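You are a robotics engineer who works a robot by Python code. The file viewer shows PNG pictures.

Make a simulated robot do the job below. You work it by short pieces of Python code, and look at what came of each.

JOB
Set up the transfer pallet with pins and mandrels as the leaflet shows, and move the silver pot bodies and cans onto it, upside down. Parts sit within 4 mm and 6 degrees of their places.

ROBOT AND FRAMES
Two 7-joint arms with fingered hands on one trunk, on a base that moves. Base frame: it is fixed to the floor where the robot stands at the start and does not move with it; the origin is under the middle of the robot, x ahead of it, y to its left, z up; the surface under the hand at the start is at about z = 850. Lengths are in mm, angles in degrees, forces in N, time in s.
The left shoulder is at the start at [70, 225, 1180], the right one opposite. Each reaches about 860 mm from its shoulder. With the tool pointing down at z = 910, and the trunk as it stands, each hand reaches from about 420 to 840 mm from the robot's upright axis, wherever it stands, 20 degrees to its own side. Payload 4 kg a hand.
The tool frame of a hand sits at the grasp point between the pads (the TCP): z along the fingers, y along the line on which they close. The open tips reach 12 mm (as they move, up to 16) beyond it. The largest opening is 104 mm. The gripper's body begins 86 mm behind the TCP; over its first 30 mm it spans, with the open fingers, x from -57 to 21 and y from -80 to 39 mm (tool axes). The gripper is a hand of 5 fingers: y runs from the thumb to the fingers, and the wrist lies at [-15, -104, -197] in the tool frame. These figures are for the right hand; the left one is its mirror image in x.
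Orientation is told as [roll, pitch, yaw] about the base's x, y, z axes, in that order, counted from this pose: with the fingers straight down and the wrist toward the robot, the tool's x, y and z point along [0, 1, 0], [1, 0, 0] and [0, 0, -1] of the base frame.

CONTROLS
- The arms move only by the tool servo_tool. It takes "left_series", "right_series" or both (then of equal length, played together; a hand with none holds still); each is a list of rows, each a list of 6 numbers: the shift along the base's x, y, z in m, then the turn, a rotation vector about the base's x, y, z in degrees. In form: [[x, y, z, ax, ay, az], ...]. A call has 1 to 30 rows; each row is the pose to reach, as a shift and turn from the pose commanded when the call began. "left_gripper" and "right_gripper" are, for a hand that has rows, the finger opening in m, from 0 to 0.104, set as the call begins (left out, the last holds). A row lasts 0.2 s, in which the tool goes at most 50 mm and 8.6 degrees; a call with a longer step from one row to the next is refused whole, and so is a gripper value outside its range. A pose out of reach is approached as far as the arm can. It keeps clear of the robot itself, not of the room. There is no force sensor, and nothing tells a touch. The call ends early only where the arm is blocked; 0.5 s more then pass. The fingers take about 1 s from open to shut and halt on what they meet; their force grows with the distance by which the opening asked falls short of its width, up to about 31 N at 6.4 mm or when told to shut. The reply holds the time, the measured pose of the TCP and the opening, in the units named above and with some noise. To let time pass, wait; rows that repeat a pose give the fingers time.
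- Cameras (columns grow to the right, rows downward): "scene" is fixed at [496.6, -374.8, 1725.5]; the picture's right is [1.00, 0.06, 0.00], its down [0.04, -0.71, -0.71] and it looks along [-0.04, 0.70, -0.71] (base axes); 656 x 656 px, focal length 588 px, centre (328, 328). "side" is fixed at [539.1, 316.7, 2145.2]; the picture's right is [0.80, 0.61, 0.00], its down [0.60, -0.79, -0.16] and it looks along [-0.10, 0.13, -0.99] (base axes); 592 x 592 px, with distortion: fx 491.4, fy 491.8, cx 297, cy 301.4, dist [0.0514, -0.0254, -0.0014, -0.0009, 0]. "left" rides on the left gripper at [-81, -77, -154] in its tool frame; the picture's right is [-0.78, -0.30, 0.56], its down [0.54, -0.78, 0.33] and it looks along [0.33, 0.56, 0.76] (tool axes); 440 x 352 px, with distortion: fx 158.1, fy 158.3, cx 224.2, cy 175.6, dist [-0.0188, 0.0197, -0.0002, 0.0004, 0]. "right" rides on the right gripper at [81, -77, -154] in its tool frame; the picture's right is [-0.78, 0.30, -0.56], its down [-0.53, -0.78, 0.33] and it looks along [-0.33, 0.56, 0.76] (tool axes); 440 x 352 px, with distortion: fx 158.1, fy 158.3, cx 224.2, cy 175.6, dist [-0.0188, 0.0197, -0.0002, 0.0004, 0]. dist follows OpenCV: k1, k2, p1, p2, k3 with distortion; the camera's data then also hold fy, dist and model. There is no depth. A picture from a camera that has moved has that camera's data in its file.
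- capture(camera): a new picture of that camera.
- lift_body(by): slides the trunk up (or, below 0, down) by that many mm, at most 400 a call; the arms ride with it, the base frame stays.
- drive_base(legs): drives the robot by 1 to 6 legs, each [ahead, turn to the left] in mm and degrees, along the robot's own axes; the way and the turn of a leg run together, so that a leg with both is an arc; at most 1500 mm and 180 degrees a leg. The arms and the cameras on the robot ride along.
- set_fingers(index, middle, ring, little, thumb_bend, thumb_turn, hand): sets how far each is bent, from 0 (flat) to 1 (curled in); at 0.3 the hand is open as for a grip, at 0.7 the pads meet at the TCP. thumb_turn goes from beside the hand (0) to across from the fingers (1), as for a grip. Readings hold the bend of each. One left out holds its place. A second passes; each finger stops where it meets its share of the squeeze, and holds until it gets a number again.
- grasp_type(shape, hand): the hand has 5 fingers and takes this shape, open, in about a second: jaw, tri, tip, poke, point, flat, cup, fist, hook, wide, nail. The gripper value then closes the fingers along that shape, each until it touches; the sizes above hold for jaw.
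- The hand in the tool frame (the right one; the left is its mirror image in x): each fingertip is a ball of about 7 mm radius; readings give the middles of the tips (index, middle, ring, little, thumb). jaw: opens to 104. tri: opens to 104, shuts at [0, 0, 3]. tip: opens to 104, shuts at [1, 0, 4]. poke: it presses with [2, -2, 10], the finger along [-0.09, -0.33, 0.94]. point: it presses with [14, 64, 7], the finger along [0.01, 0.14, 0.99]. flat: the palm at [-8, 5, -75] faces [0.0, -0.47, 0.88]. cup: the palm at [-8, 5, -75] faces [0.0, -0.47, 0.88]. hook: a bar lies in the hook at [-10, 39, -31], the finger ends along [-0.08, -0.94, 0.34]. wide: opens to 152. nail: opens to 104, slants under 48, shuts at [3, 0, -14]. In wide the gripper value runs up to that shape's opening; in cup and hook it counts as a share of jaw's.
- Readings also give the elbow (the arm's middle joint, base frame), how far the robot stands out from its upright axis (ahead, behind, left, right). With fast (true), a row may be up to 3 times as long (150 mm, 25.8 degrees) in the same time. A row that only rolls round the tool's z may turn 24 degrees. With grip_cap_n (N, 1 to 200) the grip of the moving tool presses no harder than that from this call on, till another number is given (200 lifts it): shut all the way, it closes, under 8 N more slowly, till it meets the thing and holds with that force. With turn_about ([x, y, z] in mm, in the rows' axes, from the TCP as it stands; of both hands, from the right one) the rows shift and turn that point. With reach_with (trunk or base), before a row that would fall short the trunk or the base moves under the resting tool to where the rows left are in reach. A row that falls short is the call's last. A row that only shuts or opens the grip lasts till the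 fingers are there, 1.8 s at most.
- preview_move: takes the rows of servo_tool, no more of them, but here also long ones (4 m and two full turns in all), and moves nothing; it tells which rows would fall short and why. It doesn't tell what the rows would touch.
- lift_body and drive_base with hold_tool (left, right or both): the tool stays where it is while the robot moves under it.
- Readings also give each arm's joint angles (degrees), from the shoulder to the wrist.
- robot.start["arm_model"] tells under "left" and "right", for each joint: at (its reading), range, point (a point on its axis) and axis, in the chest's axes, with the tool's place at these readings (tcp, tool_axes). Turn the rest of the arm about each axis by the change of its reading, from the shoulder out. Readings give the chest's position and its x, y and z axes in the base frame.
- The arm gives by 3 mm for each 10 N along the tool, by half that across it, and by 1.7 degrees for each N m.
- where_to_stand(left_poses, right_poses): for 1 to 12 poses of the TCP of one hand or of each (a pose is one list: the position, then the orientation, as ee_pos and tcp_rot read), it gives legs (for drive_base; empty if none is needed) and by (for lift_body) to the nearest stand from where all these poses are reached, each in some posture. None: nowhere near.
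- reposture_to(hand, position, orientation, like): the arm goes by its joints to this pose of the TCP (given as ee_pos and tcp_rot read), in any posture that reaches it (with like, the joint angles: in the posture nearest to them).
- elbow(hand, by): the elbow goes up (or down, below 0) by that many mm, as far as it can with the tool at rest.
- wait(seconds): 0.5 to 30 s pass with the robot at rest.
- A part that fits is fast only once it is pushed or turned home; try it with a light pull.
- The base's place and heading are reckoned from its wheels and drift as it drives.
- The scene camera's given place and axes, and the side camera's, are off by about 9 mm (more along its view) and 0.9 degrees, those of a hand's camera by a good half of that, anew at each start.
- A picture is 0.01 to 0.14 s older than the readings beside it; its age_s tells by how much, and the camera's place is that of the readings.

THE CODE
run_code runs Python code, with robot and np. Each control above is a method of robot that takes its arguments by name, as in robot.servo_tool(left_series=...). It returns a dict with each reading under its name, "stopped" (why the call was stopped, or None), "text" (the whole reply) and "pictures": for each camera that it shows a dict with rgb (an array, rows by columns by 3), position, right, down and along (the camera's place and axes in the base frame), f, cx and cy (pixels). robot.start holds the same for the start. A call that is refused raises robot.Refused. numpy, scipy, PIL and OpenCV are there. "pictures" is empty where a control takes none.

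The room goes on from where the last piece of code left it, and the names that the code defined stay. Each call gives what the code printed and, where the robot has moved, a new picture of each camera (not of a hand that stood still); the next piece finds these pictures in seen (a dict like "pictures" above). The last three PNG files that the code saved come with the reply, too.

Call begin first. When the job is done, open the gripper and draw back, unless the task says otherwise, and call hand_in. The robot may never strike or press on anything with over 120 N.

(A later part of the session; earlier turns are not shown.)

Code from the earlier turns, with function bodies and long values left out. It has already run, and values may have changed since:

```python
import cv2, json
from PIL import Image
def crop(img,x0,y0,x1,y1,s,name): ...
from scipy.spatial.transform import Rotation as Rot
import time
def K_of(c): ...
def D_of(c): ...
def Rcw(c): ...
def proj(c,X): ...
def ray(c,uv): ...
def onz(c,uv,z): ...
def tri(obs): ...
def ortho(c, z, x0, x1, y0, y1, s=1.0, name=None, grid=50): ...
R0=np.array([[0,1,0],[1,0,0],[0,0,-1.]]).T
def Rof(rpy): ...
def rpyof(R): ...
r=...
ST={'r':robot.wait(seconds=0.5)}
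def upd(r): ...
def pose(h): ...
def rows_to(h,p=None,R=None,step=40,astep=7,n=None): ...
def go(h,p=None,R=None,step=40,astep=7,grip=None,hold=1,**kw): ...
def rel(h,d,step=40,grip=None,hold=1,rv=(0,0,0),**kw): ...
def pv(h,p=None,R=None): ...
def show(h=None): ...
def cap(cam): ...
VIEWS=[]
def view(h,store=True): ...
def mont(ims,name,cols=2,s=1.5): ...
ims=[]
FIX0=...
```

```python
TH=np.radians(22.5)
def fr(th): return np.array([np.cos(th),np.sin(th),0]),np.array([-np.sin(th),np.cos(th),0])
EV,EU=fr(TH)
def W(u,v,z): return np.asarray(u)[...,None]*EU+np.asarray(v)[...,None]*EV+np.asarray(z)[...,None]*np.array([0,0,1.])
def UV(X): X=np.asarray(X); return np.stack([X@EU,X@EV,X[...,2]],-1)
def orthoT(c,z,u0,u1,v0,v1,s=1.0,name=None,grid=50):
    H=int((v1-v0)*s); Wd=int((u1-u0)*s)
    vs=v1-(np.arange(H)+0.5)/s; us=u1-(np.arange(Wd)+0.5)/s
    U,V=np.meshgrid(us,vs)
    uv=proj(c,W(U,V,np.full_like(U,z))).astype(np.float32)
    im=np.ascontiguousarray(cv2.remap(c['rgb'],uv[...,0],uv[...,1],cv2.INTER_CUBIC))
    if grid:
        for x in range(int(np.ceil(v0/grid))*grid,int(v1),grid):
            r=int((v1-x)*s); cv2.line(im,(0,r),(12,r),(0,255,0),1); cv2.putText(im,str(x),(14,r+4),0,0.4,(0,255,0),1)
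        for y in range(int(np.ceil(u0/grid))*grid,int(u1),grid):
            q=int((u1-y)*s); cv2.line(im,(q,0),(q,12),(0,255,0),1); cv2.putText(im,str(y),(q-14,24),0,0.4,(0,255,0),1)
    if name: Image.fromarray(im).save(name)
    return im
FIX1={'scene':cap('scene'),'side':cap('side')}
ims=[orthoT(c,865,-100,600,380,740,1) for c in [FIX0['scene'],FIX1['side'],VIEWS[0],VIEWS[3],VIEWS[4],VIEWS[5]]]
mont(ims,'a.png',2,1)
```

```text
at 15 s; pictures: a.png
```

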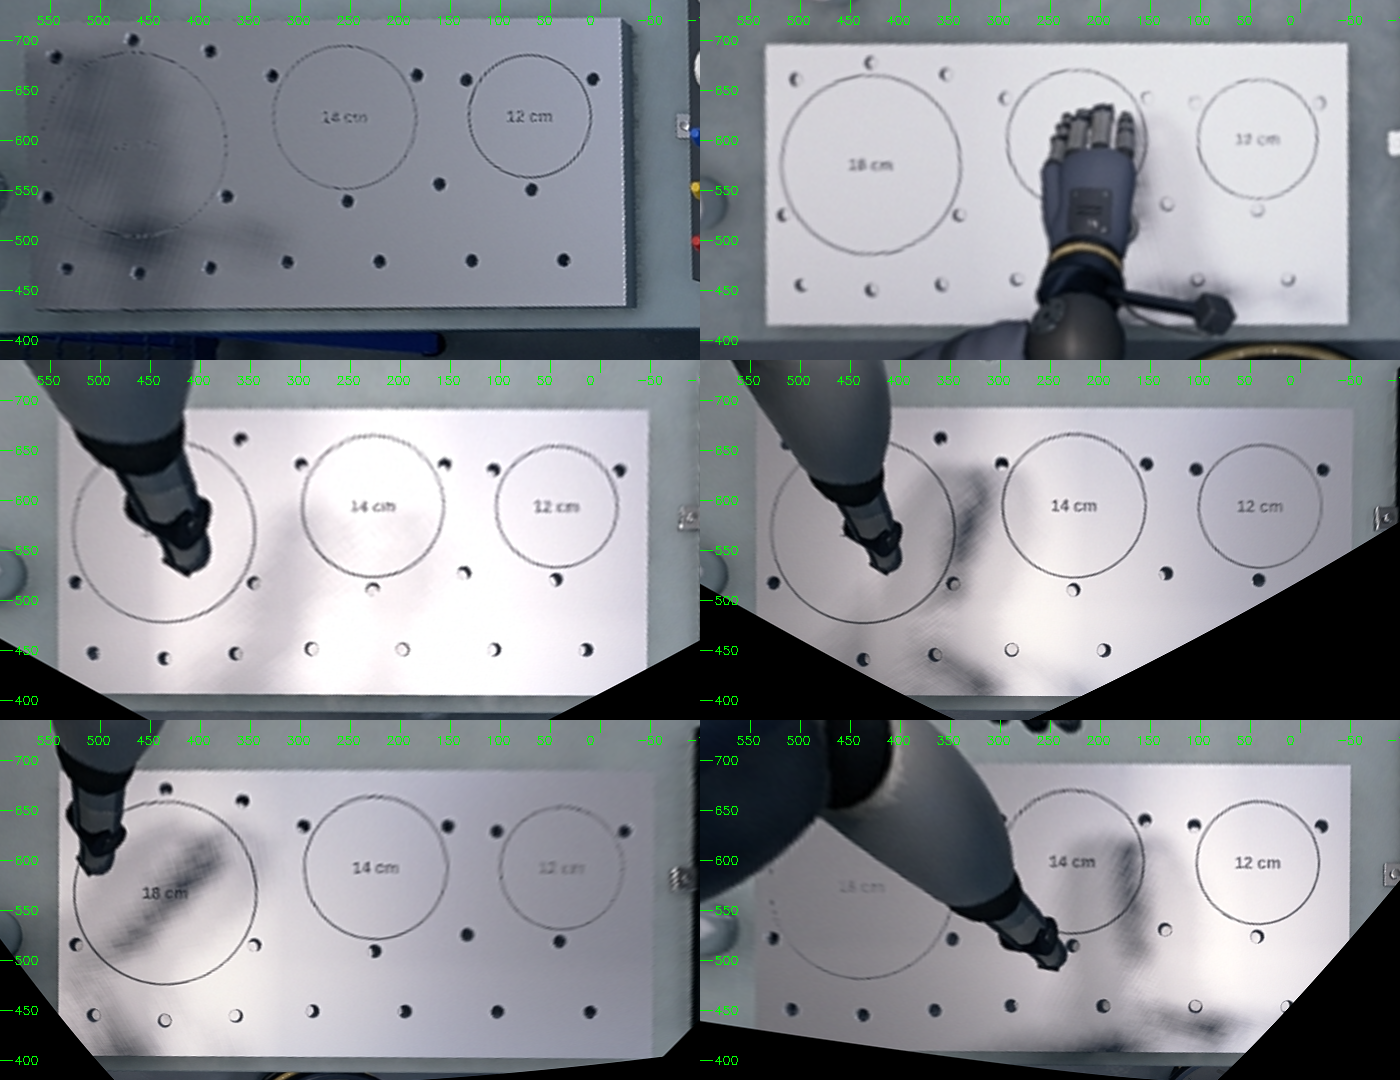

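```python
ims=[]
for p,R in [([480,420,960],[0,0,40]),([560,250,1000],[0,0,0]),([560,200,1000],[0,0,-30]),([420,500,1060],[0,15,10]),([420,560,1000],[-15,0,10])]:
    go('left',p,R); c=view('left'); ims.append(c['rgb']); show('left')
go('left',[250,650,1120],[0,0,40]); c=view('left'); ims.append(c['rgb']); show('left')
mont(ims,'a.png',3,1)
ims=[]
for p,R in [([520,-60,1040],[0,0,0]),([500,130,1040],[0,0,20]),([500,230,1000],[0,0,45]),([470,300,1080],[0,0,45]),([560,160,980],[0,0,10]),([600,-40,1000],[0,0,30])]:
    print(pv('right',p,R)[:60])
    go('right',p,R); c=view('right'); ims.append(c['rgb']); show('right')
mont(ims,'b.png',3,1)
```

```text
off target left [2.3 2.8 0.7] t: 15.8
left_ee_pos: [482.3, 422.8, 960.7]
left_tcp_rot: [-0.3, 0.2, 40.0]
left_finger_gap: 103.5
left_shape: jaw
left_bend: [0.3, 0.3, 0.3, 0.3, 0.3, 0.97]
left_fingertips: [[-6.6, 57.4, 2.7], [11.3, 59.0, 4.2], [27.5, 60.2, 0.8], [43.6, 57.1, -19.3], [-0.1, -59.4, 1.9]]
left_joint angles: [22.8, 6
left [482.4, 422.7, 960.8] [-0.3, 0.2, 40.0] gap 103.5 q [22.8, 65.3, -13.8, 120.6, 39.3, -97.8, 66.8] elb [144.7, 522.4, 1055.5]
off target left [-2.1 -0.1 -1.7] t: 18.2
left_ee_pos: [557.9, 249.9, 998.3]
left_tcp_rot: [0.0, -0.1, 0.1]
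left_finger_gap: 103.5
left_shape: jaw
left_bend: [0.3, 0.3, 0.3, 0.3, 0.3, 0.97]
left_fingertips: [[-6.6, 57.4, 2.7], [11.3, 59.0, 4.2], [27.5, 60.2, 0.8], [43.6, 57.1, -19.3], [-0.1, -59.4, 1.9]]
left_joint angles: [48.3, 43
left [558.1, 249.5, 998.1] [0.0, 0.0, 0.2] gap 103.5 q [48.3, 43.6, -31.1, 113.3, 43.0, -96.6, 38.5] elb [267.7, 447.4, 1026.8]
left [561.4, 198.5, 1000.7] [0.1, -0.2, -30.0] gap 103.5 q [50.7, 41.5, -32.4, 108.0, 58.6, -87.3, 12.2] elb [274.9, 438.9, 1032.6]
off target left [ 2.9 -2.2 -1.4] t: 23.2
left_ee_pos: [422.9, 497.8, 1058.6]
left_tcp_rot: [-0.4, 15.0, 9.9]
left_finger_gap: 103.5
left_shape: jaw
left_bend: [0.3, 0.3, 0.3, 0.3, 0.3, 0.97]
left_fingertips: [[-6.6, 57.4, 2.7], [11.3, 59.0, 4.2], [27.5, 60.2, 0.8], [43.6, 57.1, -19.3], [-0.1, -59.4, 1.9]]
left_joint angles: [10.4, 
left [423.0, 497.9, 1058.3] [-0.4, 15.0, 9.9] gap 103.5 q [10.5, 81.1, 15.0, 104.8, 78.9, -96.4, 21.5] elb [97.7, 552.0, 1139.4]
off target left [-0.3  3.6  2.1] t: 25.0
left_ee_pos: [419.7, 563.6, 1002.1]
left_tcp_rot: [-14.8, 0.2, 10.0]
left_finger_gap: 103.5
left_shape: jaw
left_bend: [0.3, 0.3, 0.3, 0.3, 0.3, 0.97]
left_fingertips: [[-6.6, 57.4, 2.7], [11.3, 59.0, 4.2], [27.5, 60.2, 0.8], [43.6, 57.1, -19.3], [-0.1, -59.4, 1.9]]
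left_joint angles: [-1.2,
left [419.7, 563.6, 1001.9] [-14.7, 0.3, 10.0] gap 103.5 q [-1.2, 55.5, 44.4, 98.0, 69.5, -93.9, 1.1] elb [81.3, 503.5, 1003.8]
off target left [-4.8  0.1 -3.9] t: 27.3
left_ee_pos: [245.2, 650.1, 1116.1]
left_tcp_rot: [0.2, -0.5, 40.0]
left_finger_gap: 103.5
left_shape: jaw
left_bend: [0.3, 0.3, 0.3, 0.3, 0.3, 0.97]
left_fingertips: [[-6.6, 57.4, 2.7], [11.3, 59.0, 4.2], [27.5, 60.2, 0.8], [43.6, 57.1, -19.3], [-0.1, -59.4, 1.9]]
left_joint angles: [-37.9,
left [245.0, 650.0, 1116.0] [0.2, -0.4, 40.0] gap 103.5 q [-37.9, 60.6, 92.9, 110.1, 63.2, -108.3, 14.7] elb [-22.7, 523.0, 1066.7]
every row is in reach
right fingertips at the last pose, as 
off target right [ 1.4 -2.5  4.2] t: 29.4
left_ee_pos: [244.5, 649.3, 1117.7]
left_tcp_rot: [0.2, -0.5, 40.0]
left_finger_gap: 103.5
left_shape: jaw
left_bend: [0.3, 0.3, 0.3, 0.3, 0.3, 0.97]
left_fingertips: [[-6.6, 57.4, 2.7], [11.3, 59.0, 4.2], [27.5, 60.2, 0.8], [43.6, 57.1, -19.3], [-0.1, -59.4, 1.9]]
left_joint angles: [-38.4,
right [521.5, -62.3, 1044.3] [-0.1, 0.0, 0.0] gap 103.9 q [91.5, 31.1, -80.4, 113.8, -121.4, 93.1, -100.8] elb [362.5, -378.0, 1193.4]
every row is in reach
right fingertips at the last pose, as 
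off target right [-1.3  4.6 -2.1] t: 31.5
left_ee_pos: [244.2, 649.5, 1117.6]
left_tcp_rot: [0.1, -0.2, 40.2]
left_finger_gap: 103.5
left_shape: jaw
left_bend: [0.3, 0.3, 0.3, 0.3, 0.3, 0.97]
left_fingertips: [[-6.6, 57.4, 2.7], [11.3, 59.0, 4.2], [27.5, 60.2, 0.8], [43.6, 57.1, -19.3], [-0.1, -59.4, 1.9]]
left_joint angles: [-38.3,
right [498.7, 135.1, 1038.1] [0.2, 0.1, 20.1] gap 103.9 q [92.0, 3.0, -82.4, 95.3, -122.2, 85.6, -108.3] elb [398.7, -221.3, 1196.3]
every row is in reach
right fingertips at the last pose, as 
off target right [-0.9 -3.5  2.1] t: 33.5
left_ee_pos: [244.3, 647.9, 1116.7]
left_tcp_rot: [0.0, -0.4, 40.1]
left_finger_gap: 103.5
left_shape: jaw
left_bend: [0.3, 0.3, 0.3, 0.3, 0.3, 0.97]
left_fingertips: [[-6.6, 57.4, 2.7], [11.3, 59.0, 4.2], [27.5, 60.2, 0.8], [43.6, 57.1, -19.3], [-0.1, -59.4, 1.9]]
left_joint angles: [-38.3,
right [499.3, 226.6, 1001.6] [0.1, -0.5, 44.9] gap 103.9 q [88.3, -6.8, -85.8, 79.6, -118.5, 66.6, -133.9] elb [394.3, -166.1, 1175.6]
every row is in reach
right fingertips at the last pose, as 
off target right [2.7 0.  0.1] t: 35.3
left_ee_pos: [245.2, 649.8, 1116.6]
left_tcp_rot: [0.1, -0.2, 40.0]
left_finger_gap: 103.5
left_shape: jaw
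left_bend: [0.3, 0.3, 0.3, 0.3, 0.3, 0.97]
left_fingertips: [[-6.6, 57.4, 2.7], [11.3, 59.0, 4.2], [27.5, 60.2, 0.8], [43.6, 57.1, -19.3], [-0.1, -59.4, 1.9]]
left_joint angles: [-38.3,
right [472.4, 300.2, 1080.1] [-0.1, 0.2, 44.9] gap 103.9 q [102.0, -20.7, -86.1, 64.1, -104.8, 67.2, -135.1] elb [364.8, -88.6, 1250.3]
every row is in reach
right fingertips at the last pose, as 
off target right [-2.7 -0.4 -1.1] t: 37.4
left_ee_pos: [244.1, 650.6, 1117.0]
left_tcp_rot: [0.1, -0.5, 40.1]
left_finger_gap: 103.5
left_shape: jaw
left_bend: [0.3, 0.3, 0.3, 0.3, 0.3, 0.97]
left_fingertips: [[-6.6, 57.4, 2.7], [11.3, 59.0, 4.2], [27.5, 60.2, 0.8], [43.6, 57.1, -19.3], [-0.1, -59.4, 1.9]]
left_joint angles: [-38.2,
right [557.5, 159.5, 979.0] [0.0, 0.3, 10.1] gap 103.9 q [90.9, -4.6, -92.9, 77.7, -124.2, 77.2, -102.8] elb [399.3, -180.2, 1190.3]
every row is in reach
right fingertips at the last pose, as 
off target right [-3.   3.8 -1.8] t: 39.6
left_ee_pos: [244.6, 650.3, 1117.0]
left_tcp_rot: [0.1, -0.2, 40.0]
left_finger_gap: 103.5
left_shape: jaw
left_bend: [0.3, 0.3, 0.3, 0.3, 0.3, 0.97]
left_fingertips: [[-6.6, 57.4, 2.7], [11.3, 59.0, 4.2], [27.5, 60.2, 0.8], [43.6, 57.1, -19.3], [-0.1, -59.4, 1.9]]
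left_joint angles: [-38.2,
right [597.0, -36.3, 998.1] [0.1, -0.2, 29.9] gap 103.9 q [91.7, 30.7, -90.9, 95.6, -112.1, 60.1, -138.4] elb [362.7, -376.2, 1196.5]
at 40 s; pictures: scene, right, left, side, a.png, b.png
```

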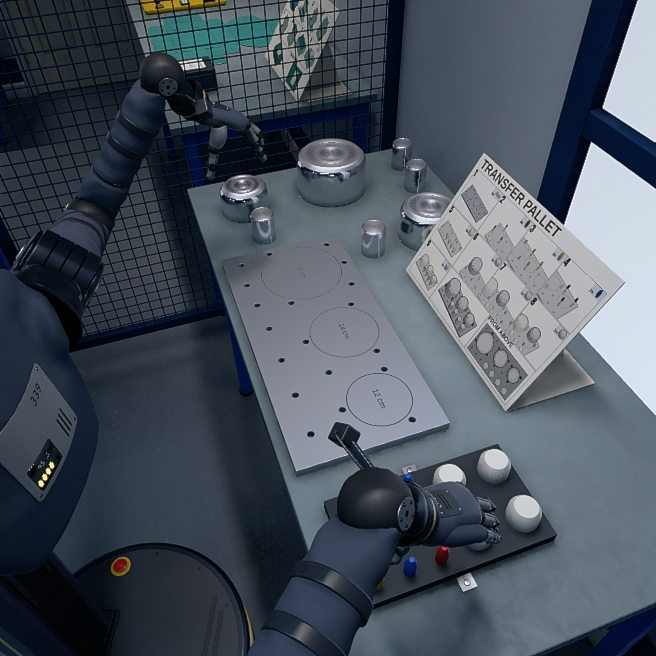

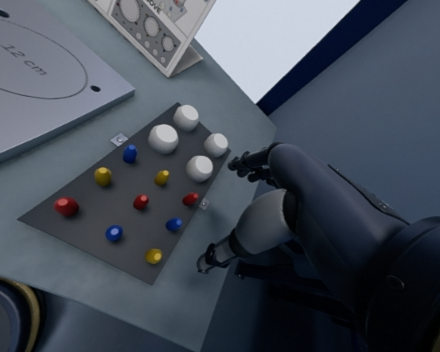

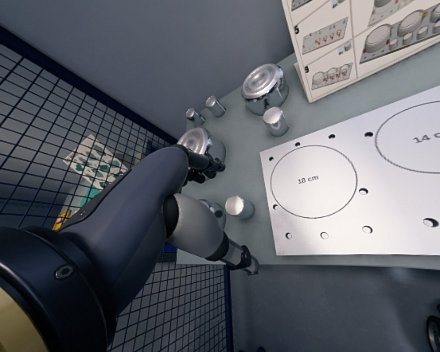

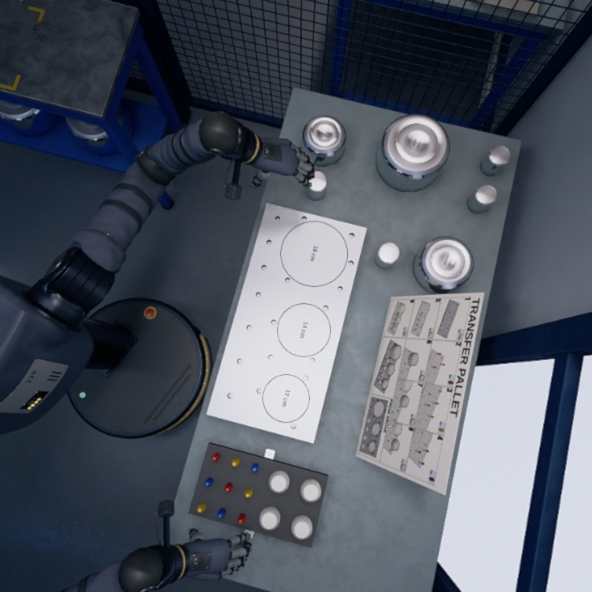

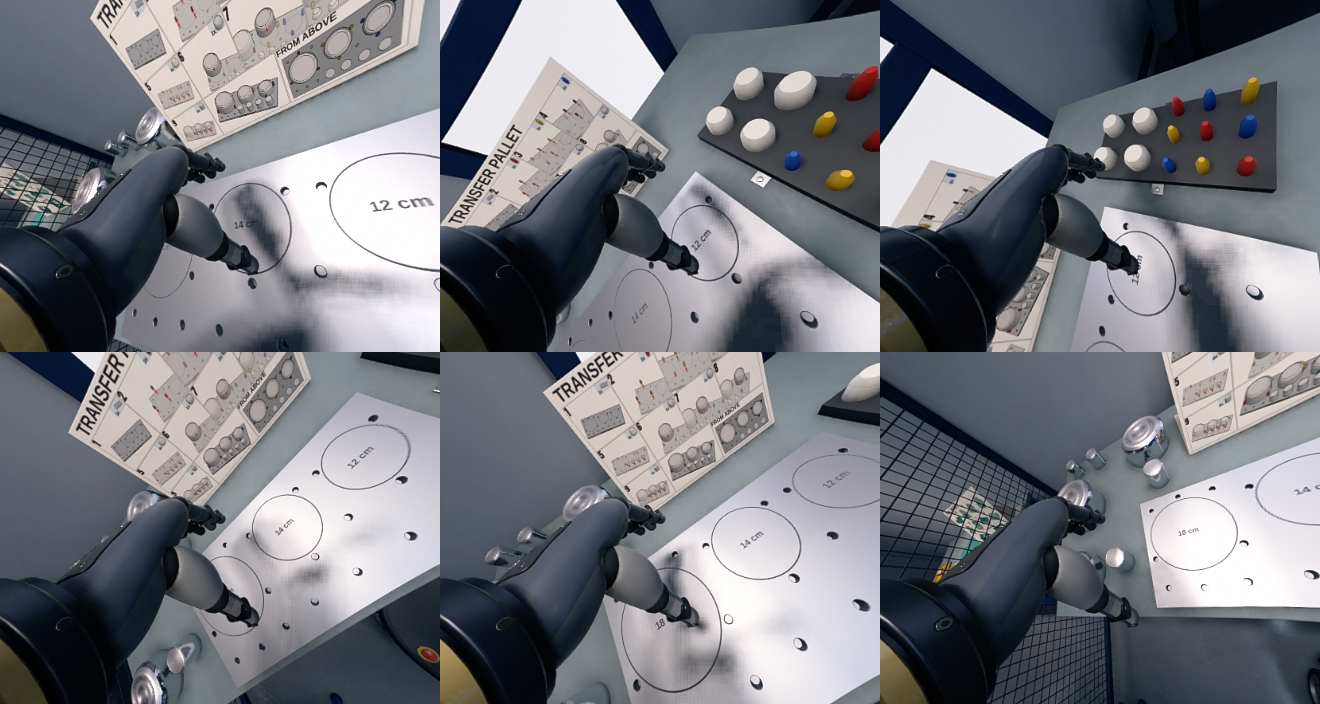

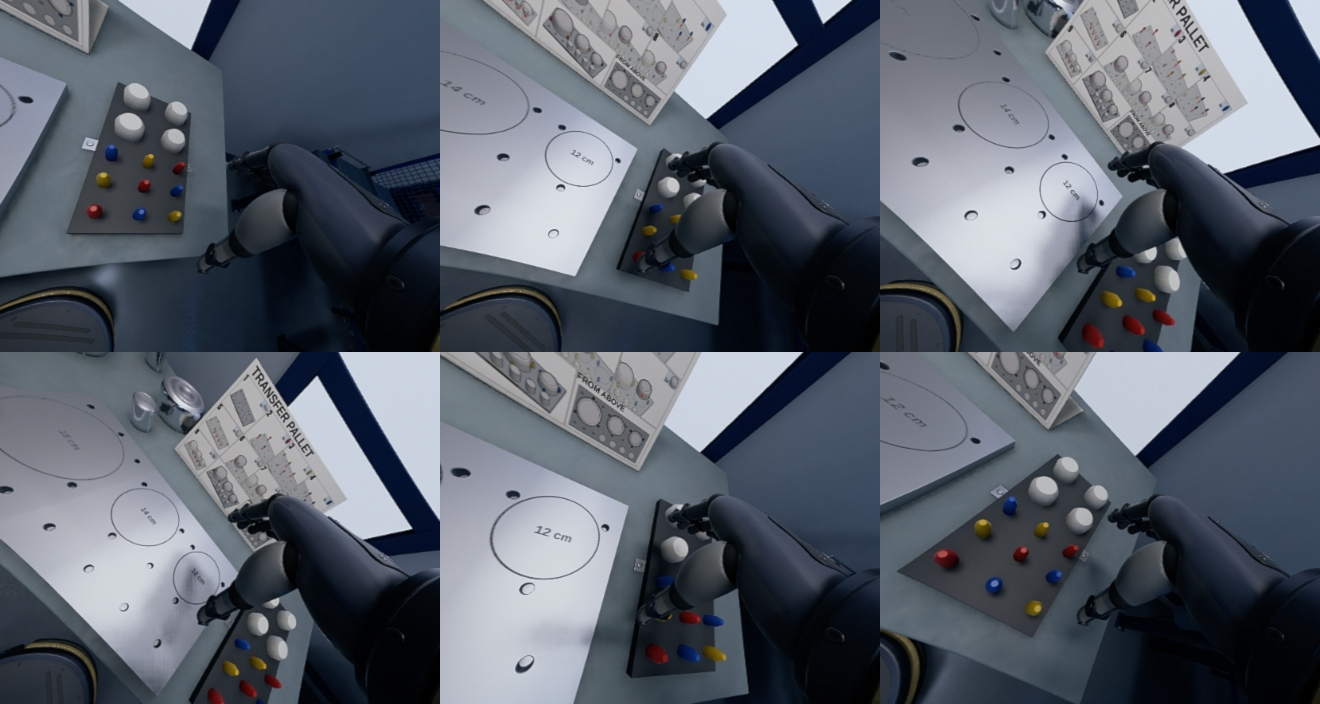

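```python
FIX2={'scene':cap('scene'),'side':cap('side')}
HN=dict(R1=(434,671),R2=(524,516),R3=(346,515),D1=(509,656),D2=(357,660),Y1=(296,634),Y2=(152,634),Y3=(225,509),D3=(133,525),B1=(103,629),B2=(-25,629),B3=(40,519),F1=(506,445),F2=(435,440),F3=(364,445),M1=(287,449),M2=(195,449),M3=(103,449),M4=(10,449))
ims=[]
for vi in [3,6,7,16,15]:
    c=VIEWS[vi]
    for n in ['Y2','Y3','D3','B1','B2','B3','M2','M3','M4']:
        u,v=HN[n]; ims.append(orthoT(c,865,u-18,u+18,v-16,v+20,4,grid=0))
mont(ims,'a.png',9,1)
for c in VIEWS: print(c['cam'],c['st']['chest position'],c['st']['robot x, y, heading'])
```

```text
left [0.9, 0.1, 1179.7] [0.7, -2.2, -0.1]
right [0.9, 0.1, 1179.7] [0.7, -2.2, -0.1]
left [0.5, -0.1, 1181.0] [0.7, -2.2, -0.1]
left [0.7, 0.4, 1179.1] [0.7, -2.2, -0.1]
left [0.7, 0.5, 1179.1] [0.7, -2.2, -0.1]
left [0.6, -0.8, 1178.7] [0.7, -2.2, -0.1]
left [-0.2, 0.5, 1178.2] [0.7, -2.2, -0.1]
left [0.4, -0.7, 1178.2] [0.7, -2.2, -0.1]
left [0.7, -0.3, 1180.9] [0.7, -2.2, -0.1]
left [-0.3, -0.7, 1177.7] [0.7, -2.2, -0.1]
left [-0.3, -0.6, 1177.7] [0.7, -2.2, -0.1]
left [-0.2, -1.2, 1179.3] [0.7, -2.2, -0.1]
right [0.5, 0.7, 1179.7] [0.7, -2.2, -0.1]
right [0.2, 0.2, 1180.3] [0.7, -2.2, -0.1]
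right [-0.0, 0.5, 1185.9] [0.7, -2.2, -0.1]
right [1.4, -0.3, 1186.8] [0.7, -2.2, -0.1]
right [0.6, -0.1, 1186.0] [0.7, -2.2, -0.1]
right [0.8, -0.4, 1186.0] [0.7, -2.2, -0.1]
at 40 s; pictures: a.png
```

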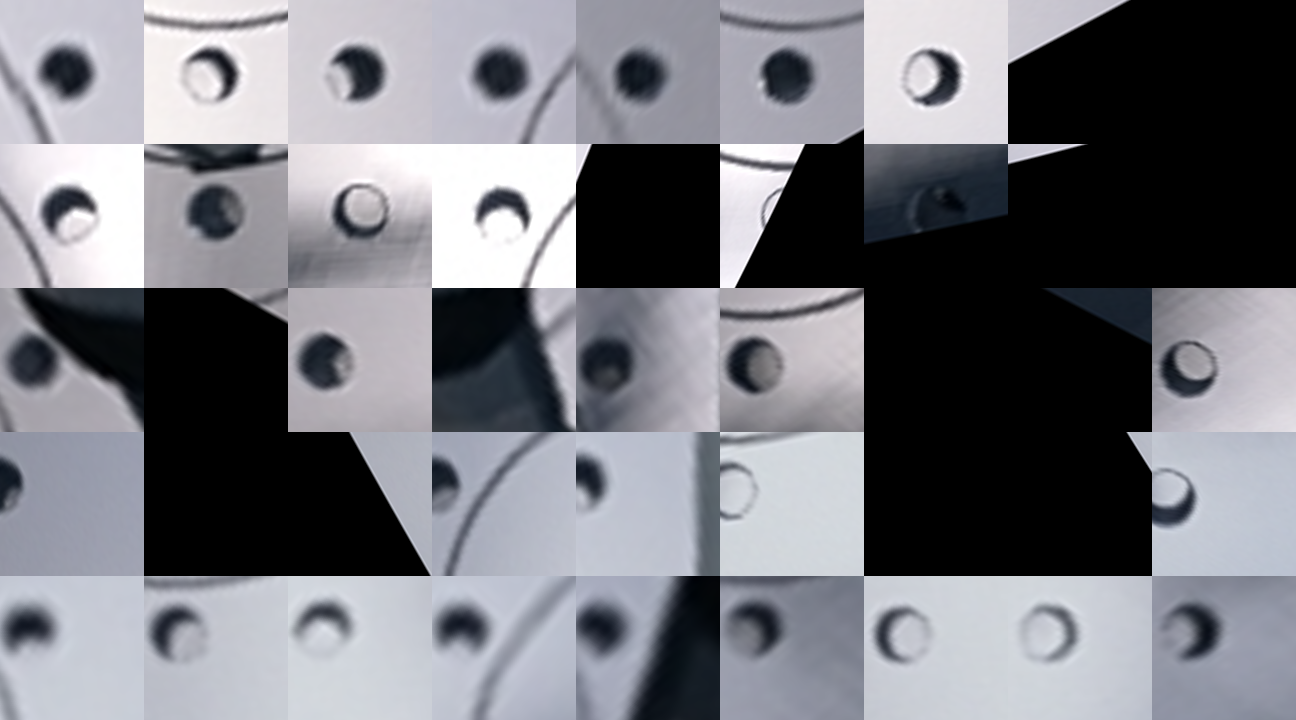

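```python
from scipy.optimize import least_squares
from scipy.ndimage import gaussian_filter, map_coordinates
polyL=np.array([(0,352),(0,224),(60,224),(128,166),(170,140),(192,140),(231,158),(225,183),(195,189),(194,195),(218,213),(231,237),(265,253),(265,281),(233,278),(203,265),(168,248),(153,282),(121,322),(113,352)])
MASK={'left':np.zeros((352,440),np.uint8),'right':np.zeros((352,440),np.uint8)}
cv2.fillPoly(MASK['left'],[polyL],1); pr=polyL.copy(); pr[:,0]=454-pr[:,0]; cv2.fillPoly(MASK['right'],[pr],1)
MASK['right']=cv2.dilate(MASK['right'],np.ones((7,7)))
def gray(c):
    if 'g' not in c: c['g']=c['rgb'].astype(float).mean(2)
    return c['g']
def visible(c,X,m=4,mask=True):
    uv=proj(c,X).reshape(-1,2); H_,W_=c['rgb'].shape[:2]
    ok=(uv[:,0]>m)&(uv[:,0]<W_-1-m)&(uv[:,1]>m)&(uv[:,1]<H_-1-m)
    if mask and c.get('cam') in MASK:
        ii=np.clip(uv.round().astype(int),0,[W_-1,H_-1]); ok&=MASK[c['cam']][ii[:,1],ii[:,0]]==0
    return ok
ANG=np.linspace(0,2*np.pi,24,endpoint=False); CIR=np.stack([np.cos(ANG),np.sin(ANG),0*ANG],1)
def fit_hole(c,X,R=6.7,depth=11,ro=10,sig=0.6,free=False,mask=True):
    X=np.asarray(X,float)
    if not visible(c,X+CIR*(ro-1),2,mask).all(): return None
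    uv=proj(c,X+CIR*(ro+2)); H_,W_=c['rgb'].shape[:2]
    x0,y0=np.maximum(np.floor(uv.min(0)-2).astype(int),0); x1,y1=np.minimum(np.ceil(uv.max(0)+3).astype(int),[W_,H_])
    S=3; xs=x0+(np.arange((x1-x0)*S)-1)/S; ys=y0+(np.arange((y1-y0)*S)-1)/S
    G=np.stack(np.meshgrid(xs,ys),-1); d=ray(c,G.reshape(-1,2)).reshape(G.shape[:2]+(3,))
    t=(X[2]-c['position'][2])/d[...,2]; Q=(c['position']+d*t[...,None])[...,:2]-X[:2]; sl=-d[...,:2]/d[...,2:]
    px=np.sqrt(np.abs(np.linalg.det(np.array([Q[1,1]-Q[1,0],Q[1,1]-Q[0,1]]))))  # mm per subpixel
    g=gray(c)[y0:y1,x0:x1]; Qp=Q[1::S,1::S]; sel=np.linalg.norm(Qp,axis=2)<ro
    if sel.sum()<20: return None
    def res(p,ret=False):
        R_,dp,sg=(p[2],p[3],p[4]) if free else (R,depth,sig)
        r1=np.linalg.norm(Q-p[:2],axis=2); r2=np.linalg.norm(Q+sl*dp-p[:2],axis=2)
        a=np.clip((R_-r1)/(1.5*px)+0.5,0,1); b=np.clip((R_-r2)/(1.5*px)+0.5,0,1)
        f=lambda m: gaussian_filter(m,abs(sg)*S,mode='nearest')[1::S,1::S][sel]
        hole=f(a); bot=f(a*b); rim=f(np.clip(1-np.abs(R_-r1)/(1.5*px),0,1))
        A=np.stack([1-hole,(1-hole)*Qp[sel][:,0],(1-hole)*Qp[sel][:,1],hole-bot,bot],1)
        reg=np.array([[0,0,0,0.05,-0.05]])
        co=np.linalg.lstsq(np.r_[A,reg],np.r_[g[sel],0],rcond=None)[0]
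        e=A@co-g[sel]
        return (e,co) if ret else e
    ex=[R,depth,sig] if free else []
    best=min(([a,b] for a in(-2.5,0,2.5) for b in(-2.5,0,2.5)),key=lambda p:(res(np.r_[p,ex])**2).sum())
    s=least_squares(res,np.r_[best,ex]+1e-3,diff_step=None,x_scale=1,max_nfev=30,method='trf')
    e,co=res(s.x,True); con=co[0]-co[3]
    Xn=X+np.r_[s.x[:2],0]
    return dict(X=Xn,uv=proj(c,Xn),q=e.std()/max(con,1),con=con,p=s.x,n=sel.sum())
HW={n:W(u,v,865.) for n,(u,v) in HN.items()}
for n in ['Y2','Y3','D3','B1','B3','M2','M1','R3']:
    for vi in (3,6):
        f=fit_hole(VIEWS[vi],HW[n],free=True)
        if f: print(n,vi,f['p'].round(2),round(f['q'],3),round(f['con']))
```

```text
Y2 3 [ 1.    2.06  6.6  16.13  0.48] 0.026 178
Y2 6 [ 2.09  1.55  6.76 16.47  0.32] 0.068 183
Y3 3 [ 0.46  1.77  6.87 18.19  0.33] 0.053 195
D3 3 [ 1.17  1.38  6.81 16.24  0.46] 0.049 170
D3 6 [ 2.97  0.99  6.84 21.07  0.45] 0.149 124
B1 3 [ 1.04  1.34  6.59 15.81  0.5 ] 0.035 159
B1 6 [ 1.9   1.11  6.67 16.63  0.31] 0.06 196
B3 3 [ 0.36  1.54  6.59 16.22  0.51] 0.064 135
M2 3 [ 0.2   1.11  6.98 18.57  0.39] 0.095 184
M1 3 [0.74 1.57 6.35 1.83 0.59] 0.007 1782
M1 6 [ 3.42  0.56  6.56 14.92  0.44] 0.069 81
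R3 3 [ 0.89  1.01  7.04 18.02  0.33] 0.086 111
R3 6 [ 3.53  0.62  6.54 12.28  0.36] 0.078 113
at 40 s; pictures: none, as the robot has not moved
```

```python
def moved(c,x):
    # x: shift (base) and rotvec (base, rad) about the camera centre
    d=dict(c); Rm=Rcw(c)@Rot.from_rotvec(x[3:6]).as_matrix().T
    d['position']=c['position']+x[:3]; d['right'],d['down'],d['along']=Rm
    return d
def moved_local(c,x):
    Rm=Rcw(c); return moved(c,np.r_[x[:3]@Rm,x[3:6]@Rm])
CW={'C18':(W(435,568,865.),91.5),'C14':(W(225,594,865.),71.5),'C12':(W(40,593,865.),61.5)}
def coarse(c,rng=30):
    z=HW['Y3'][2]
    im=orthoT(c,z,-110,610,350,750,1,grid=0).astype(float).mean(2)
    U,V=np.meshgrid(610-(np.arange(720)+.5),750-(np.arange(400)+.5))
    vis=visible(c,W(U,V,np.full_like(U,z))).reshape(U.shape)
    dk=np.clip(gaussian_filter(im,6)-im,0,40)*cv2.erode(vis.astype(np.uint8),np.ones((13,13)))
    T=np.zeros_like(im,dtype=np.float32)
    for X in HW.values():
        u,v,_=UV(X); cv2.circle(T,(int(610-u),int(750-v)),6,1,-1)
    for X,r in CW.values():
        u,v,_=UV(X); cv2.circle(T,(int(610-u),int(750-v)),int(r),1,2)
    m=cv2.matchTemplate(np.pad(dk,rng).astype(np.float32),T,cv2.TM_CCORR); j,i=np.unravel_index(m.argmax(),m.shape)
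    return moved(c,np.r_[-W(-(i-rng),-(j-rng),0.),0,0,0])
SIG={'left':0.45,'right':0.65,'scene':0.45,'side':0.7}
def ring_pts(c,X,r,w=3.5,n=60):
    out=[]
    for a in np.linspace(0,2*np.pi,n,endpoint=False):
        e=np.array([np.cos(a),np.sin(a),0]); t=np.array([-e[1],e[0],0]); Pm=X+e*r
        if not visible(c,np.array([Pm+e*5,Pm-e*5]),4).all(): continue
        if min(np.linalg.norm(Pm-h) for h in HW.values())<17: continue
        p=proj(c,Pm); tt=proj(c,Pm+t)-p; tt/=np.linalg.norm(tt); nn=np.array([-tt[1],tt[0]])
        s=np.arange(-w,w+.01,0.25); G=p+s[:,None,None]*nn+np.arange(-1.5,1.6,.5)[None,:,None]*tt
        pr=map_coordinates(gray(c),[G[...,1],G[...,0]],order=3,mode='nearest',prefilter=False).mean(1)
        bg=np.linspace(pr[:2].mean(),pr[-2:].mean(),len(pr)); dk=bg-pr
        if dk.max()<10 or abs(bg[0]-bg[-1])>dk.max()*0.7: continue
        wt=np.clip(dk-0.4*dk.max(),0,None); s0=(wt*s).sum()/wt.sum()
        if abs(s0)>w-1.2: continue
        out.append(p+nn*s0)
    return np.array(out).reshape(-1,2)
def detect(c):
    H={}
    for n,X in HW.items():
        f=fit_hole(c,X,depth=16.3,sig=SIG[c['cam']])
        if f and f['q']<0.16 and 20<f['con']<300 and np.linalg.norm(f['p'][:2])<6: H[n]=f['uv']
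    C={n:ring_pts(c,X,r) for n,(X,r) in CW.items()}
    return H,C
def obs_res(c,H,C,hw=None,cw=None):
    hw=hw or HW; cw=cw or CW; out=[]
    if H: out.append(((proj(c,np.array([hw[n] for n in H]))-np.array(list(H.values())))/0.2).ravel())
    for n,pts in C.items():
        if len(pts):
            X,r=cw[n]; Q=onz(c,pts,X[2]); e=Q-X; e/=np.linalg.norm(e,axis=1,keepdims=True); Pm=X+e*r
            p=proj(c,Pm); tt=proj(c,Pm+np.c_[-e[:,1],e[:,0],0*e[:,0]])-p; tt/=np.linalg.norm(tt,axis=1,keepdims=True)
            out.append(((pts-p)[:,0]*-tt[:,1]+(pts-p)[:,1]*tt[:,0])/0.35)
    return np.concatenate(out) if out else np.zeros(0)
def pnp(c,H,C,sp=10,sr=1.0):
    f=lambda x: np.r_[obs_res(moved(c,x),H,C),x[:3]/sp,x[3:]/np.radians(sr)]
    s=least_squares(f,np.zeros(6),loss='soft_l1',x_scale=[1,1,1,.003,.003,.003]); return moved(c,s.x),s
for k in('scene','side'): FIX2[k]['cam']=k
FIX0['scene']['cam']='scene'
ALL=VIEWS+[FIX2['scene'],FIX2['side']]
EST=[];OBS=[]
t0=time.time()
for i,c in enumerate(ALL):
    gray(c); e=coarse(c,40 if c['cam']=='scene' else 22)
    for it in range(2):
        H,C=detect(e); e,s=pnp(e,H,C)
    EST.append(e); OBS.append((H,C)); r_=obs_res(e,H,C)
    print(i,c['cam'],len(H),[len(v) for v in C.values()],(e['position']-c['position']).round(1),np.sqrt((r_**2).mean()).round(2) if len(r_) else None)
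print(time.time()-t0)
```

```text
0 left 16 [41, 51, 49] [-5.1 -3.   2.8] 0.73
1 right 3 [0, 0, 31] [ -5.9 -25.6  -1.3] 0.61
2 left 9 [49, 32, 0] [-3.8  7.2  1.9] 1.19
3 left 13 [38, 51, 49] [-1.  -1.5 -1.1] 1.09
4 left 18 [42, 51, 41] [ 0.2 -0.7  0.5] 0.98
5 left 12 [16, 25, 49] [-3.9 -2.5  1.4] 0.92
6 left 6 [14, 22, 32] [-1.2  1.9  2. ] 1.44
7 left 6 [3, 32, 33] [ 2.7 -8.9  0.6] 1.32
8 left 5 [0, 2, 37] [  4.4 -13.2   3.5] 1.27
9 left 15 [26, 51, 49] [-2.7 -0.8  0.6] 1.08
10 left 11 [43, 51, 36] [-2.2  0.1 -1.9] 1.52
11 left 9 [53, 27, 0] [-10.1   5.8  -0.4] 1.02
12 right 0 [0, 0, 5] [ 7.  19.  -1.5] 0.72
13 right 7 [0, 31, 49] [ -7.4 -13.5  -2.2] 1.13
14 right 12 [4, 48, 49] [ -3.9 -10.7  -2.4] 1.58
15 right 14 [29, 51, 35] [-8.2 -9.5 -1.5] 1.09
16 right 5 [0, 0, 49] [ -5.1 -12.5  -3.5] 1.08
17 right 1 [0, 0, 29] [ -2.5 -24.   -2.8] 0.18
18 scene 16 [15, 45, 49] [-11.9 -30.5  22.4] 1.02
19 side 18 [51, 51, 49] [ 0.7 31.4 35.5] 0.92
63.84771752357483
at 40 s; pictures: none, as the robot has not moved
```

```python
def toolpose(c):
    h=c['cam']; return np.array(c['st'][h+'_ee_pos'],float),Rof(c['st'][h+'_tcp_rot'])
MNOM={}
for h in('left','right'):
    ts=[];Rs=[]
    for c in VIEWS:
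        if c['cam']==h:
            p,R=toolpose(c); ts.append(R.T@(c['position']-p)); Rs.append(Rcw(c)@R)
    MNOM[h]=(np.mean(ts,0),Rot.from_matrix(Rs).mean().as_matrix()); print(h,np.mean(ts,0),np.std(ts,0))
def tool_from_cam(c):
    t,M=MNOM[c['cam']]; R=M.T@Rcw(c); return c['position']-R@t,R
def cam_at(c,p,R,m):
    t,M=MNOM[c['cam']]; d=dict(c); d['position']=p+R@(t+m[:3]); Rm=Rot.from_rotvec(m[3:]).as_matrix()@M@R.T
    d['right'],d['down'],d['along']=Rm; return d
names=list(HW); cn=list(CW)
use=[i for i in range(len(VIEWS)) if len(OBS[i][0])>=3]
def unpack(x):
    m={'left':x[0:6],'right':x[6:12]}; fx=[x[12:18],x[18:24]]; z=x[24]; k=25
    hw={n:np.r_[x[k+2*i:k+2*i+2],z] for i,n in enumerate(names)}; k+=38
    cw={n:(np.r_[x[k+3*i:k+3*i+2],z],x[k+3*i+2]) for i,n in enumerate(cn)}; k+=9
    return m,fx,hw,cw,x[k:].reshape(-1,6)
def ba_res(x):
    m,fx,hw,cw,nv=unpack(x); out=[]
    for j,i in enumerate(use):
        c=VIEWS[i]; p,R=tool_from_cam(c); e=cam_at(c,p+nv[j,:3],Rot.from_rotvec(nv[j,3:]).as_matrix()@R,m[c['cam']])
        out+=[obs_res(e,*OBS[i],hw,cw),nv[j,:3]/0.8,nv[j,3:]/np.radians(0.2)]
    for j in(0,1):
        out+=[obs_res(moved(ALL[18+j],fx[j]),*OBS[18+j],hw,cw),fx[j][:3]/12,fx[j][3:]/np.radians(1)]
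    for h in m: out+=[m[h][:3]/5,m[h][3:]/np.radians(0.6)]
    return np.concatenate(out)
x0=np.r_[np.zeros(24),865,np.concatenate([HW[n][:2] for n in names]),np.concatenate([np.r_[CW[n][0][:2],CW[n][1]] for n in cn]),np.zeros(6*len(use))]
xs=np.r_[np.tile([1,1,1,.003,.003,.003],4),np.ones(48),np.tile([1,1,1,.003,.003,.003],len(use))]
t0=time.time()
s=least_squares(ba_res,x0,x_scale=xs,loss='soft_l1',max_nfev=25); print(time.time()-t0,s.cost,len(s.fun),np.sqrt((s.fun**2).mean()))
MNT,FX,HW2,CW2,nv=unpack(s.x)
sd_=np.sqrt(np.diag(np.linalg.inv(s.jac.T@s.jac)))
for h,o in(('left',0),('right',6)): print(h,MNT[h][:3].round(2),np.degrees(MNT[h][3:]).round(2),sd_[o:o+3].round(2))
for f in FX: print(f[:3].round(1),np.degrees(f[3:]).round(2))
print('z',s.x[24],sd_[24])
for n in names: print(n,UV(HW2[n]).round(1),HW2[n].round(1))
for n in cn: print(n,UV(CW2[n][0]).round(1),CW2[n][1].round(1))
for i,v in zip(use,nv): print(i,VIEWS[i]['cam'],v[:3].round(1),np.degrees(v[3:]).round(2))
```

```text
left [ -81.35405602  -78.05287615 -153.31029868] [0.5699153  0.91795503 1.06943666]
right [  81.45596584  -76.7333224  -153.73053793] [0.64914599 0.69583968 0.42643247]
code11:52: RuntimeWarning: invalid value encountered in divide
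  p=proj(c,Pm); tt=proj(c,Pm+np.c_[-e[:,1],e[:,0],0*e[:,0]])-p; tt/=np.linalg.norm(tt,axis=1,keepdims=True)
150.05438876152039 30502.842712496597 2241 43.330014823925595
left [-0.41  0.97 -2.73] [0.06 0.02 0.15] [2.59 2.07 3.69]
right [-5.24 -2.86  1.2 ] [ 0.36 -0.5  -0.03] [2.86 2.39 3.7 ]
[-1.8 -3.4 -0.5] [-1.13  1.05 -0.07]
[ 0.1 -0.5  3.1] [ 0.11  0.2  -0.14]
z 868.3990819302142 4.19394981993602
R1 [433.3 671.  868.4] [454.1 657.1 868.4]
R2 [522.7 516.6 868.4] [277.3 680.7 868.4]
R3 [344.8 516.6 868.4] [345.4 516.2 868.4]
D1 [508.9 654.6 868.4] [410.  720.7 868.4]
D2 [357.4 659.3 868.4] [472.4 582.5 868.4]
Y1 [297.1 634.4 868.4] [472.4 517.3 868.4]
Y2 [154.3 634.5 868.4] [527.1 385.4 868.4]
Y3 [226.2 510.7 868.4] [385.3 404.4 868.4]
D3 [134.8 527.2 868.4] [435.5 326.3 868.4]
B1 [106.  629.5 868.4] [541.  338.8 868.4]
B2 [-19.3 629.9 868.4] [589.4 223.2 868.4]
B3 [ 43.3 520.9 868.4] [464.7 239.4 868.4]
F1 [504.6 446.2 868.4] [219.1 636.9 868.4]
F2 [433.6 441.1 868.4] [241.6 569.4 868.4]
F3 [363.  446.1 868.4] [273.2 506.1 868.4]
M1 [286.8 451.  868.4] [306.9 437.5 868.4]
M2 [195.7 450.9 868.4] [341.7 353.3 868.4]
M3 [104.5 450.9 868.4] [376.6 269.1 868.4]
M4 [ 13.  450.7 868.4] [411.4 184.4 868.4]
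C18 [434.4 567.7 868.4] 90.7
C14 [226.2 593.  868.4] 70.2
C12 [ 43.4 593.3 868.4] 60.3
0 left [-0.7  0.2 -0.3] [0.11 0.19 0.03]
1 right [ 2.2 -3.1  0.2] [-0.36 -0.37 -0.23]
2 left [-3.7  4.8  0.1] [0.55 0.47 0.03]
3 left [ 1.2 -0.9 -3.2] [-0.06 -0.01  0.06]
4 left [ 3.  -2.1 -0.7] [-0.32 -0.23  0.08]
5 left [-4.7  0.5 -2.2] [0.14 0.61 0.12]
6 left [-1.9  1.1 -1.9] [-0.15 -0.12  0.16]
7 left [ 1.6 -2.9 -1.4] [-0.22 -0.13  0.15]
8 left [ 4.3 -6.4 -0.3] [-0.42 -0.32 -0.02]
9 left [-19.7  20.   -6.9] [ 3.25  2.58 -0.43]
10 left [ 20.4 -29.4  13. ] [-4.4  -2.73  0.23]
11 left [-4.4  2.9 -0. ] [0.37 0.54 0.2 ]
13 right [-1.2 -1.8  0.2] [ 0.02  0.1  -0.03]
14 right [-1.9 -0.3 -0.5] [0.11 0.11 0.12]
15 right [-2.8 -0.5  0.3] [0.14 0.26 0.05]
16 right [ 1.4 -2.9 -1.1] [-0.22 -0.1   0.04]
at 40 s; pictures: none, as the robot has not moved
```

```python
for i,c in enumerate(VIEWS):
    p,R=toolpose(c); print(i,(R.T@(c['position']-p)).round(1),Rot.from_matrix(Rcw(c)@R@MNOM[c['cam']][1].T).as_rotvec(degrees=True).round(2),c['st'][c['cam']+'_tcp_rot'],round(float(np.abs(obs_res(c,*OBS[i])).max(initial=0)),1),np.linalg.det(Rcw(c)).round(2))
```

```text
0 [ -80.6  -77.8 -154.6] [ 0.13 -0.02 -0.  ] [0.0, 0.0, -0.1] 10.6 1.0
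1 [  81.8  -77.6 -153.6] [ 0.01  0.11 -0.06] [-0.1, 0.0, 0.0] 86.5 1.0
2 [ -81.1  -78.2 -152.6] [ 0.02 -0.14  0.03] [0.2, 0.2, 21.9] 22.1 1.0
3 [ -81.7  -78.7 -154.8] [-0.07  0.05  0.07] [0.0, -0.1, 0.0] 8.1 1.0
4 [ -82.2  -76.4 -152.3] [-0.02 -0.09 -0.05] [-0.2, -0.4, -24.6] 4.3 1.0
5 [ -80.5  -76.8 -154.1] [-0.09  0.13  0.11] [0.2, 0.3, 21.5] 22.1 1.0
6 [ -81.   -79.7 -152.2] [-0.07 -0.02 -0.06] [-0.3, 0.2, 40.0] 16.4 1.0
7 [ -81.6  -77.8 -154.3] [-0.02  0.07 -0.06] [0.0, 0.0, 0.2] 27.6 1.0
8 [ -82.1  -78.6 -151.6] [-0.01 -0.07 -0.1 ] [0.1, -0.2, -30.0] 60.8 1.0
9 [ -82.   -77.7 -152.4] [0.09 0.14 0.03] [-0.4, 15.0, 9.9] 5.6 1.0
10 [ -81.1  -77.9 -153.4] [0.01 0.02 0.06] [-14.7, 0.3, 10.0] 8.0 1.0
11 [ -81.   -79.1 -154. ] [ 0.03 -0.06 -0.01] [0.2, -0.4, 40.0] 21.3 1.0
12 [  81.8  -76.  -153.3] [-0.13  0.06  0.05] [-0.1, 0.0, 0.0] 40.7 1.0
13 [  82.2  -77.2 -154.5] [-0.02 -0.03  0.05] [0.2, 0.1, 20.1] 43.6 1.0
14 [  81.1  -76.8 -153.4] [ 0.2  -0.02  0.02] [0.1, -0.5, 44.9] 38.4 1.0
15 [  82.   -75.6 -153.2] [ 0.14 -0.03  0.06] [-0.1, 0.2, 44.9] 32.1 1.0
16 [  81.1  -76.6 -154. ] [-0.11  0.01  0.04] [0.0, 0.3, 10.1] 95.5 1.0
17 [  80.2  -77.4 -154. ] [-0.09 -0.09 -0.16] [0.1, -0.2, 29.9] 61.7 1.0
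at 40 s; pictures: none, as the robot has not moved
```

```python
for h,sg in(('left',-1),('right',1)):
    MNOM[h]=(np.array([81.3*sg,-77.4,-153.6]),MNOM[h][1])
def meas_tool(c):
    p1,R1=toolpose(c); p2,R2=tool_from_cam(c)
    return (p1+p2)/2,Rot.from_matrix([R1,R2]).mean().as_matrix()
def tool_of(e,m):
    t,M=MNOM[e['cam']]; R=(Rot.from_rotvec(m[3:]).as_matrix()@M).T@Rcw(e); return e['position']-R@(t+m[:3]),R
def gn(blocks,x,eps,iters=8,hub=2.0):
    n=len(x)
    for it in range(iters):
        A=np.eye(n)*1e-9; b=np.zeros(n); cost=0;N=0
        for f,idx in blocks:
            r0=f(x); J=np.zeros((len(r0),len(idx)))
            for k,i in enumerate(idx):
                y=x.copy(); y[i]+=eps[i]; J[:,k]=(f(y)-r0)/eps[i]
            w=1/(1+(r0/hub/2)**2)
            A[np.ix_(idx,idx)]+=J.T@(J*w[:,None]); b[idx]+=J.T@(w*r0); cost+=(w*r0**2).sum(); N+=len(r0)
        dx=-np.linalg.solve(A,b); x=x+dx
        if np.abs(dx/eps).max()<10: break
    print('iters',it+1,'rms',np.sqrt(cost/N))
    return x,np.sqrt(np.diag(np.linalg.inv(A)))
def run_ba(iters=6):
    ids=[i for i in range(len(ALL)) if len(OBS[i][0])>=3]
    def un(x):
        z=x[12]; hw={n:np.r_[x[13+2*i:15+2*i],z] for i,n in enumerate(names)}
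        cw={n:(np.r_[x[51+3*i:53+3*i],z],x[53+3*i]) for i,n in enumerate(cn)}
        return hw,cw
    x=np.r_[MNT['left'],MNT['right'],HW['Y3'][2],np.concatenate([HW[n][:2] for n in names]),np.concatenate([np.r_[CW[n][0][:2],CW[n][1]] for n in cn]),np.zeros(6*len(ids))]
    e6=[1e-3]*3+[1e-5]*3; eps=np.r_[e6,e6,np.full(48,1e-3),np.tile(e6,len(ids))]
    blocks=[(lambda x:np.r_[x[0:3]/5,x[3:6]/.01,x[6:9]/5,x[9:12]/.01],list(range(12)))]
    def pri(x,j,i):
        e=moved(EST[i],x[60+6*j:66+6*j]); c=ALL[i]
        if c['cam'] in MNOM:
            o=0 if c['cam']=='left' else 6
            p,R=tool_of(e,x[o:o+6]); pm,Rm=meas_tool(c)
            return np.r_[(p-pm)/0.7,Rot.from_matrix(R@Rm.T).as_rotvec(degrees=True)/0.15]
        return np.r_[(e['position']-c['position'])/15,Rot.from_matrix(Rcw(e).T@Rcw(c)).as_rotvec(degrees=True)/1.0]
    for j,i in enumerate(ids):
        own=list(range(60+6*j,66+6*j))
        idx=[12]+[13+2*names.index(n)+k for n in OBS[i][0] for k in(0,1)]+list(range(51,60))+own
        blocks.append((lambda x,j=j,i=i:obs_res(moved(EST[i],x[60+6*j:66+6*j]),*OBS[i],*un(x)),idx))
        blocks.append((lambda x,j=j,i=i:pri(x,j,i),list(range(12))+own))
    x,sd=gn(blocks,x,eps,iters)
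    hw,cw=un(x); HW.update(hw); CW.update(cw); MNT['left']=x[0:6]; MNT['right']=x[6:12]
    for j,i in enumerate(ids):
        r_=pri(x,j,i); EST[i]=moved(EST[i],x[60+6*j:66+6*j])
        sc_=(.7,.15) if ALL[i]['cam'] in MNOM else (15,1)
        print(i,ALL[i]['cam'],(r_[:3]*sc_[0]).round(1),(r_[3:]*sc_[1]).round(2),np.sqrt((obs_res(EST[i],*OBS[i])**2).mean()).round(2))
    for h,o in(('left',0),('right',6)): print(h,MNT[h][:3].round(2),np.degrees(MNT[h][3:]).round(2),sd[o:o+3].round(2))
    print('z',x[12].round(2),sd[12].round(2))
    for k,n in enumerate(names): print(n,UV(HW[n]).round(1),HW[n].round(1),sd[13+2*k].round(2))
    for n in cn: print(n,UV(CW[n][0]).round(1),CW[n][1].round(1))
MNT={'left':np.zeros(6),'right':np.zeros(6)}
t0=time.time(); run_ba(); print(time.time()-t0)
```

```text
iters 5 rms 0.4481176616514856
0 left [0.3 0.2 0.1] [ 0.03  0.02 -0.01] 0.23
1 right [ 0.2 -0.  -0.2] [0.07 0.05 0.05] 0.3
2 left [ 0.   0.5 -0.2] [-0.09 -0.21 -0.03] 0.32
3 left [-0.2 -1.   0.1] [ 0.03  0.13 -0.03] 0.33
4 left [-0.   0.3 -0.1] [ 0.24  0.37 -0.07] 0.4
5 left [ 0.  -0.3 -0.1] [-0.26 -0.32  0.07] 0.31
6 left [-0.2  0.4  0.3] [-0.1   0.06  0.01] 0.28
7 left [ 0.1  0.1 -0.5] [ 0.02 -0.09  0.11] 0.39
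8 left [-0.4 -0.3  0.4] [0.03 0.03 0.01] 0.36
9 left [ 19.5 -16.5  -2. ] [-5.95 -7.22  0.98] 0.29
10 left [-22.1  18.4   2.5] [ 6.93  8.39 -0.83] 0.44
11 left [0.2 0.1 0.1] [ 0.06 -0.04  0.02] 0.34
13 right [-0.1  0.3  0.2] [-0.09 -0.07 -0.04] 0.32
14 right [0.3 0.7 0.1] [0.04 0.03 0.  ] 0.46
15 right [-0.3 -0.6  0.3] [ 0.02  0.01 -0.04] 0.28
16 right [-0.1 -0.5 -0.4] [-0.05 -0.03  0.02] 0.39
18 scene [ -3.8  -1.6 -12.5] [-0.47  1.01 -0.31] 0.43
19 side [ 1.1 12.1 -2. ] [-0.25  0.32 -0.02] 0.42
left [6.51 8.21 3.16] [ 0.56 -0.18  0.09] [0.69 0.69 3.31]
right [-2.59  3.43  6.85] [-0.02 -0.05 -0.17] [0.79 0.9  3.31]
z 869.77 3.37
R1 [434.9 673.6 869.8] [455.9 659.6 869.8] 0.88
R2 [522.3 522.1 869.8] [282.5 682.3 869.8] 0.88
R3 [347.6 522.3 869.8] [349.5 521.  869.8] 0.72
D1 [509.7 657.  869.8] [412.  722.4 869.8] 0.93
D2 [360.3 662.3 869.8] [474.  586.3 869.8] 0.81
Y1 [300.9 638.2 869.8] [474.5 522.2 869.8] 0.76
Y2 [160.5 638.3 869.8] [528.3 392.5 869.8] 0.73
Y3 [230.6 516.7 869.8] [389.1 410.7 869.8] 0.67
D3 [140.8 533.  869.8] [438.6 334.1 869.8] 0.66
B1 [112.7 633.3 869.8] [542.  346.5 869.8] 0.74
B2 [-10.  633.6 869.8] [589.3 233.2 869.8] 0.79
B3 [ 51.  527.  869.8] [467.3 248.8 869.8] 0.68
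F1 [504.7 452.8 869.8] [225.2 639.5 869.8] 0.87
F2 [434.9 447.9 869.8] [247.4 573.2 869.8] 0.79
F3 [365.2 453.  869.8] [278.8 510.8 869.8] 0.73
M1 [290.3 458.  869.8] [312.  443.5 869.8] 0.68
M2 [200.5 458.1 869.8] [346.5 360.5 869.8] 0.65
M3 [110.7 458.2 869.8] [381.  277.6 869.8] 0.65
M4 [ 20.8 458.3 869.8] [415.4 194.6 869.8] 0.68
C18 [435.5 572.3 869.8] 89.0
C14 [230.9 597.6 869.8] 69.0
C12 [ 51.1 597.8 869.8] 59.1
11.62307333946228
at 40 s; pictures: none, as the robot has not moved
```

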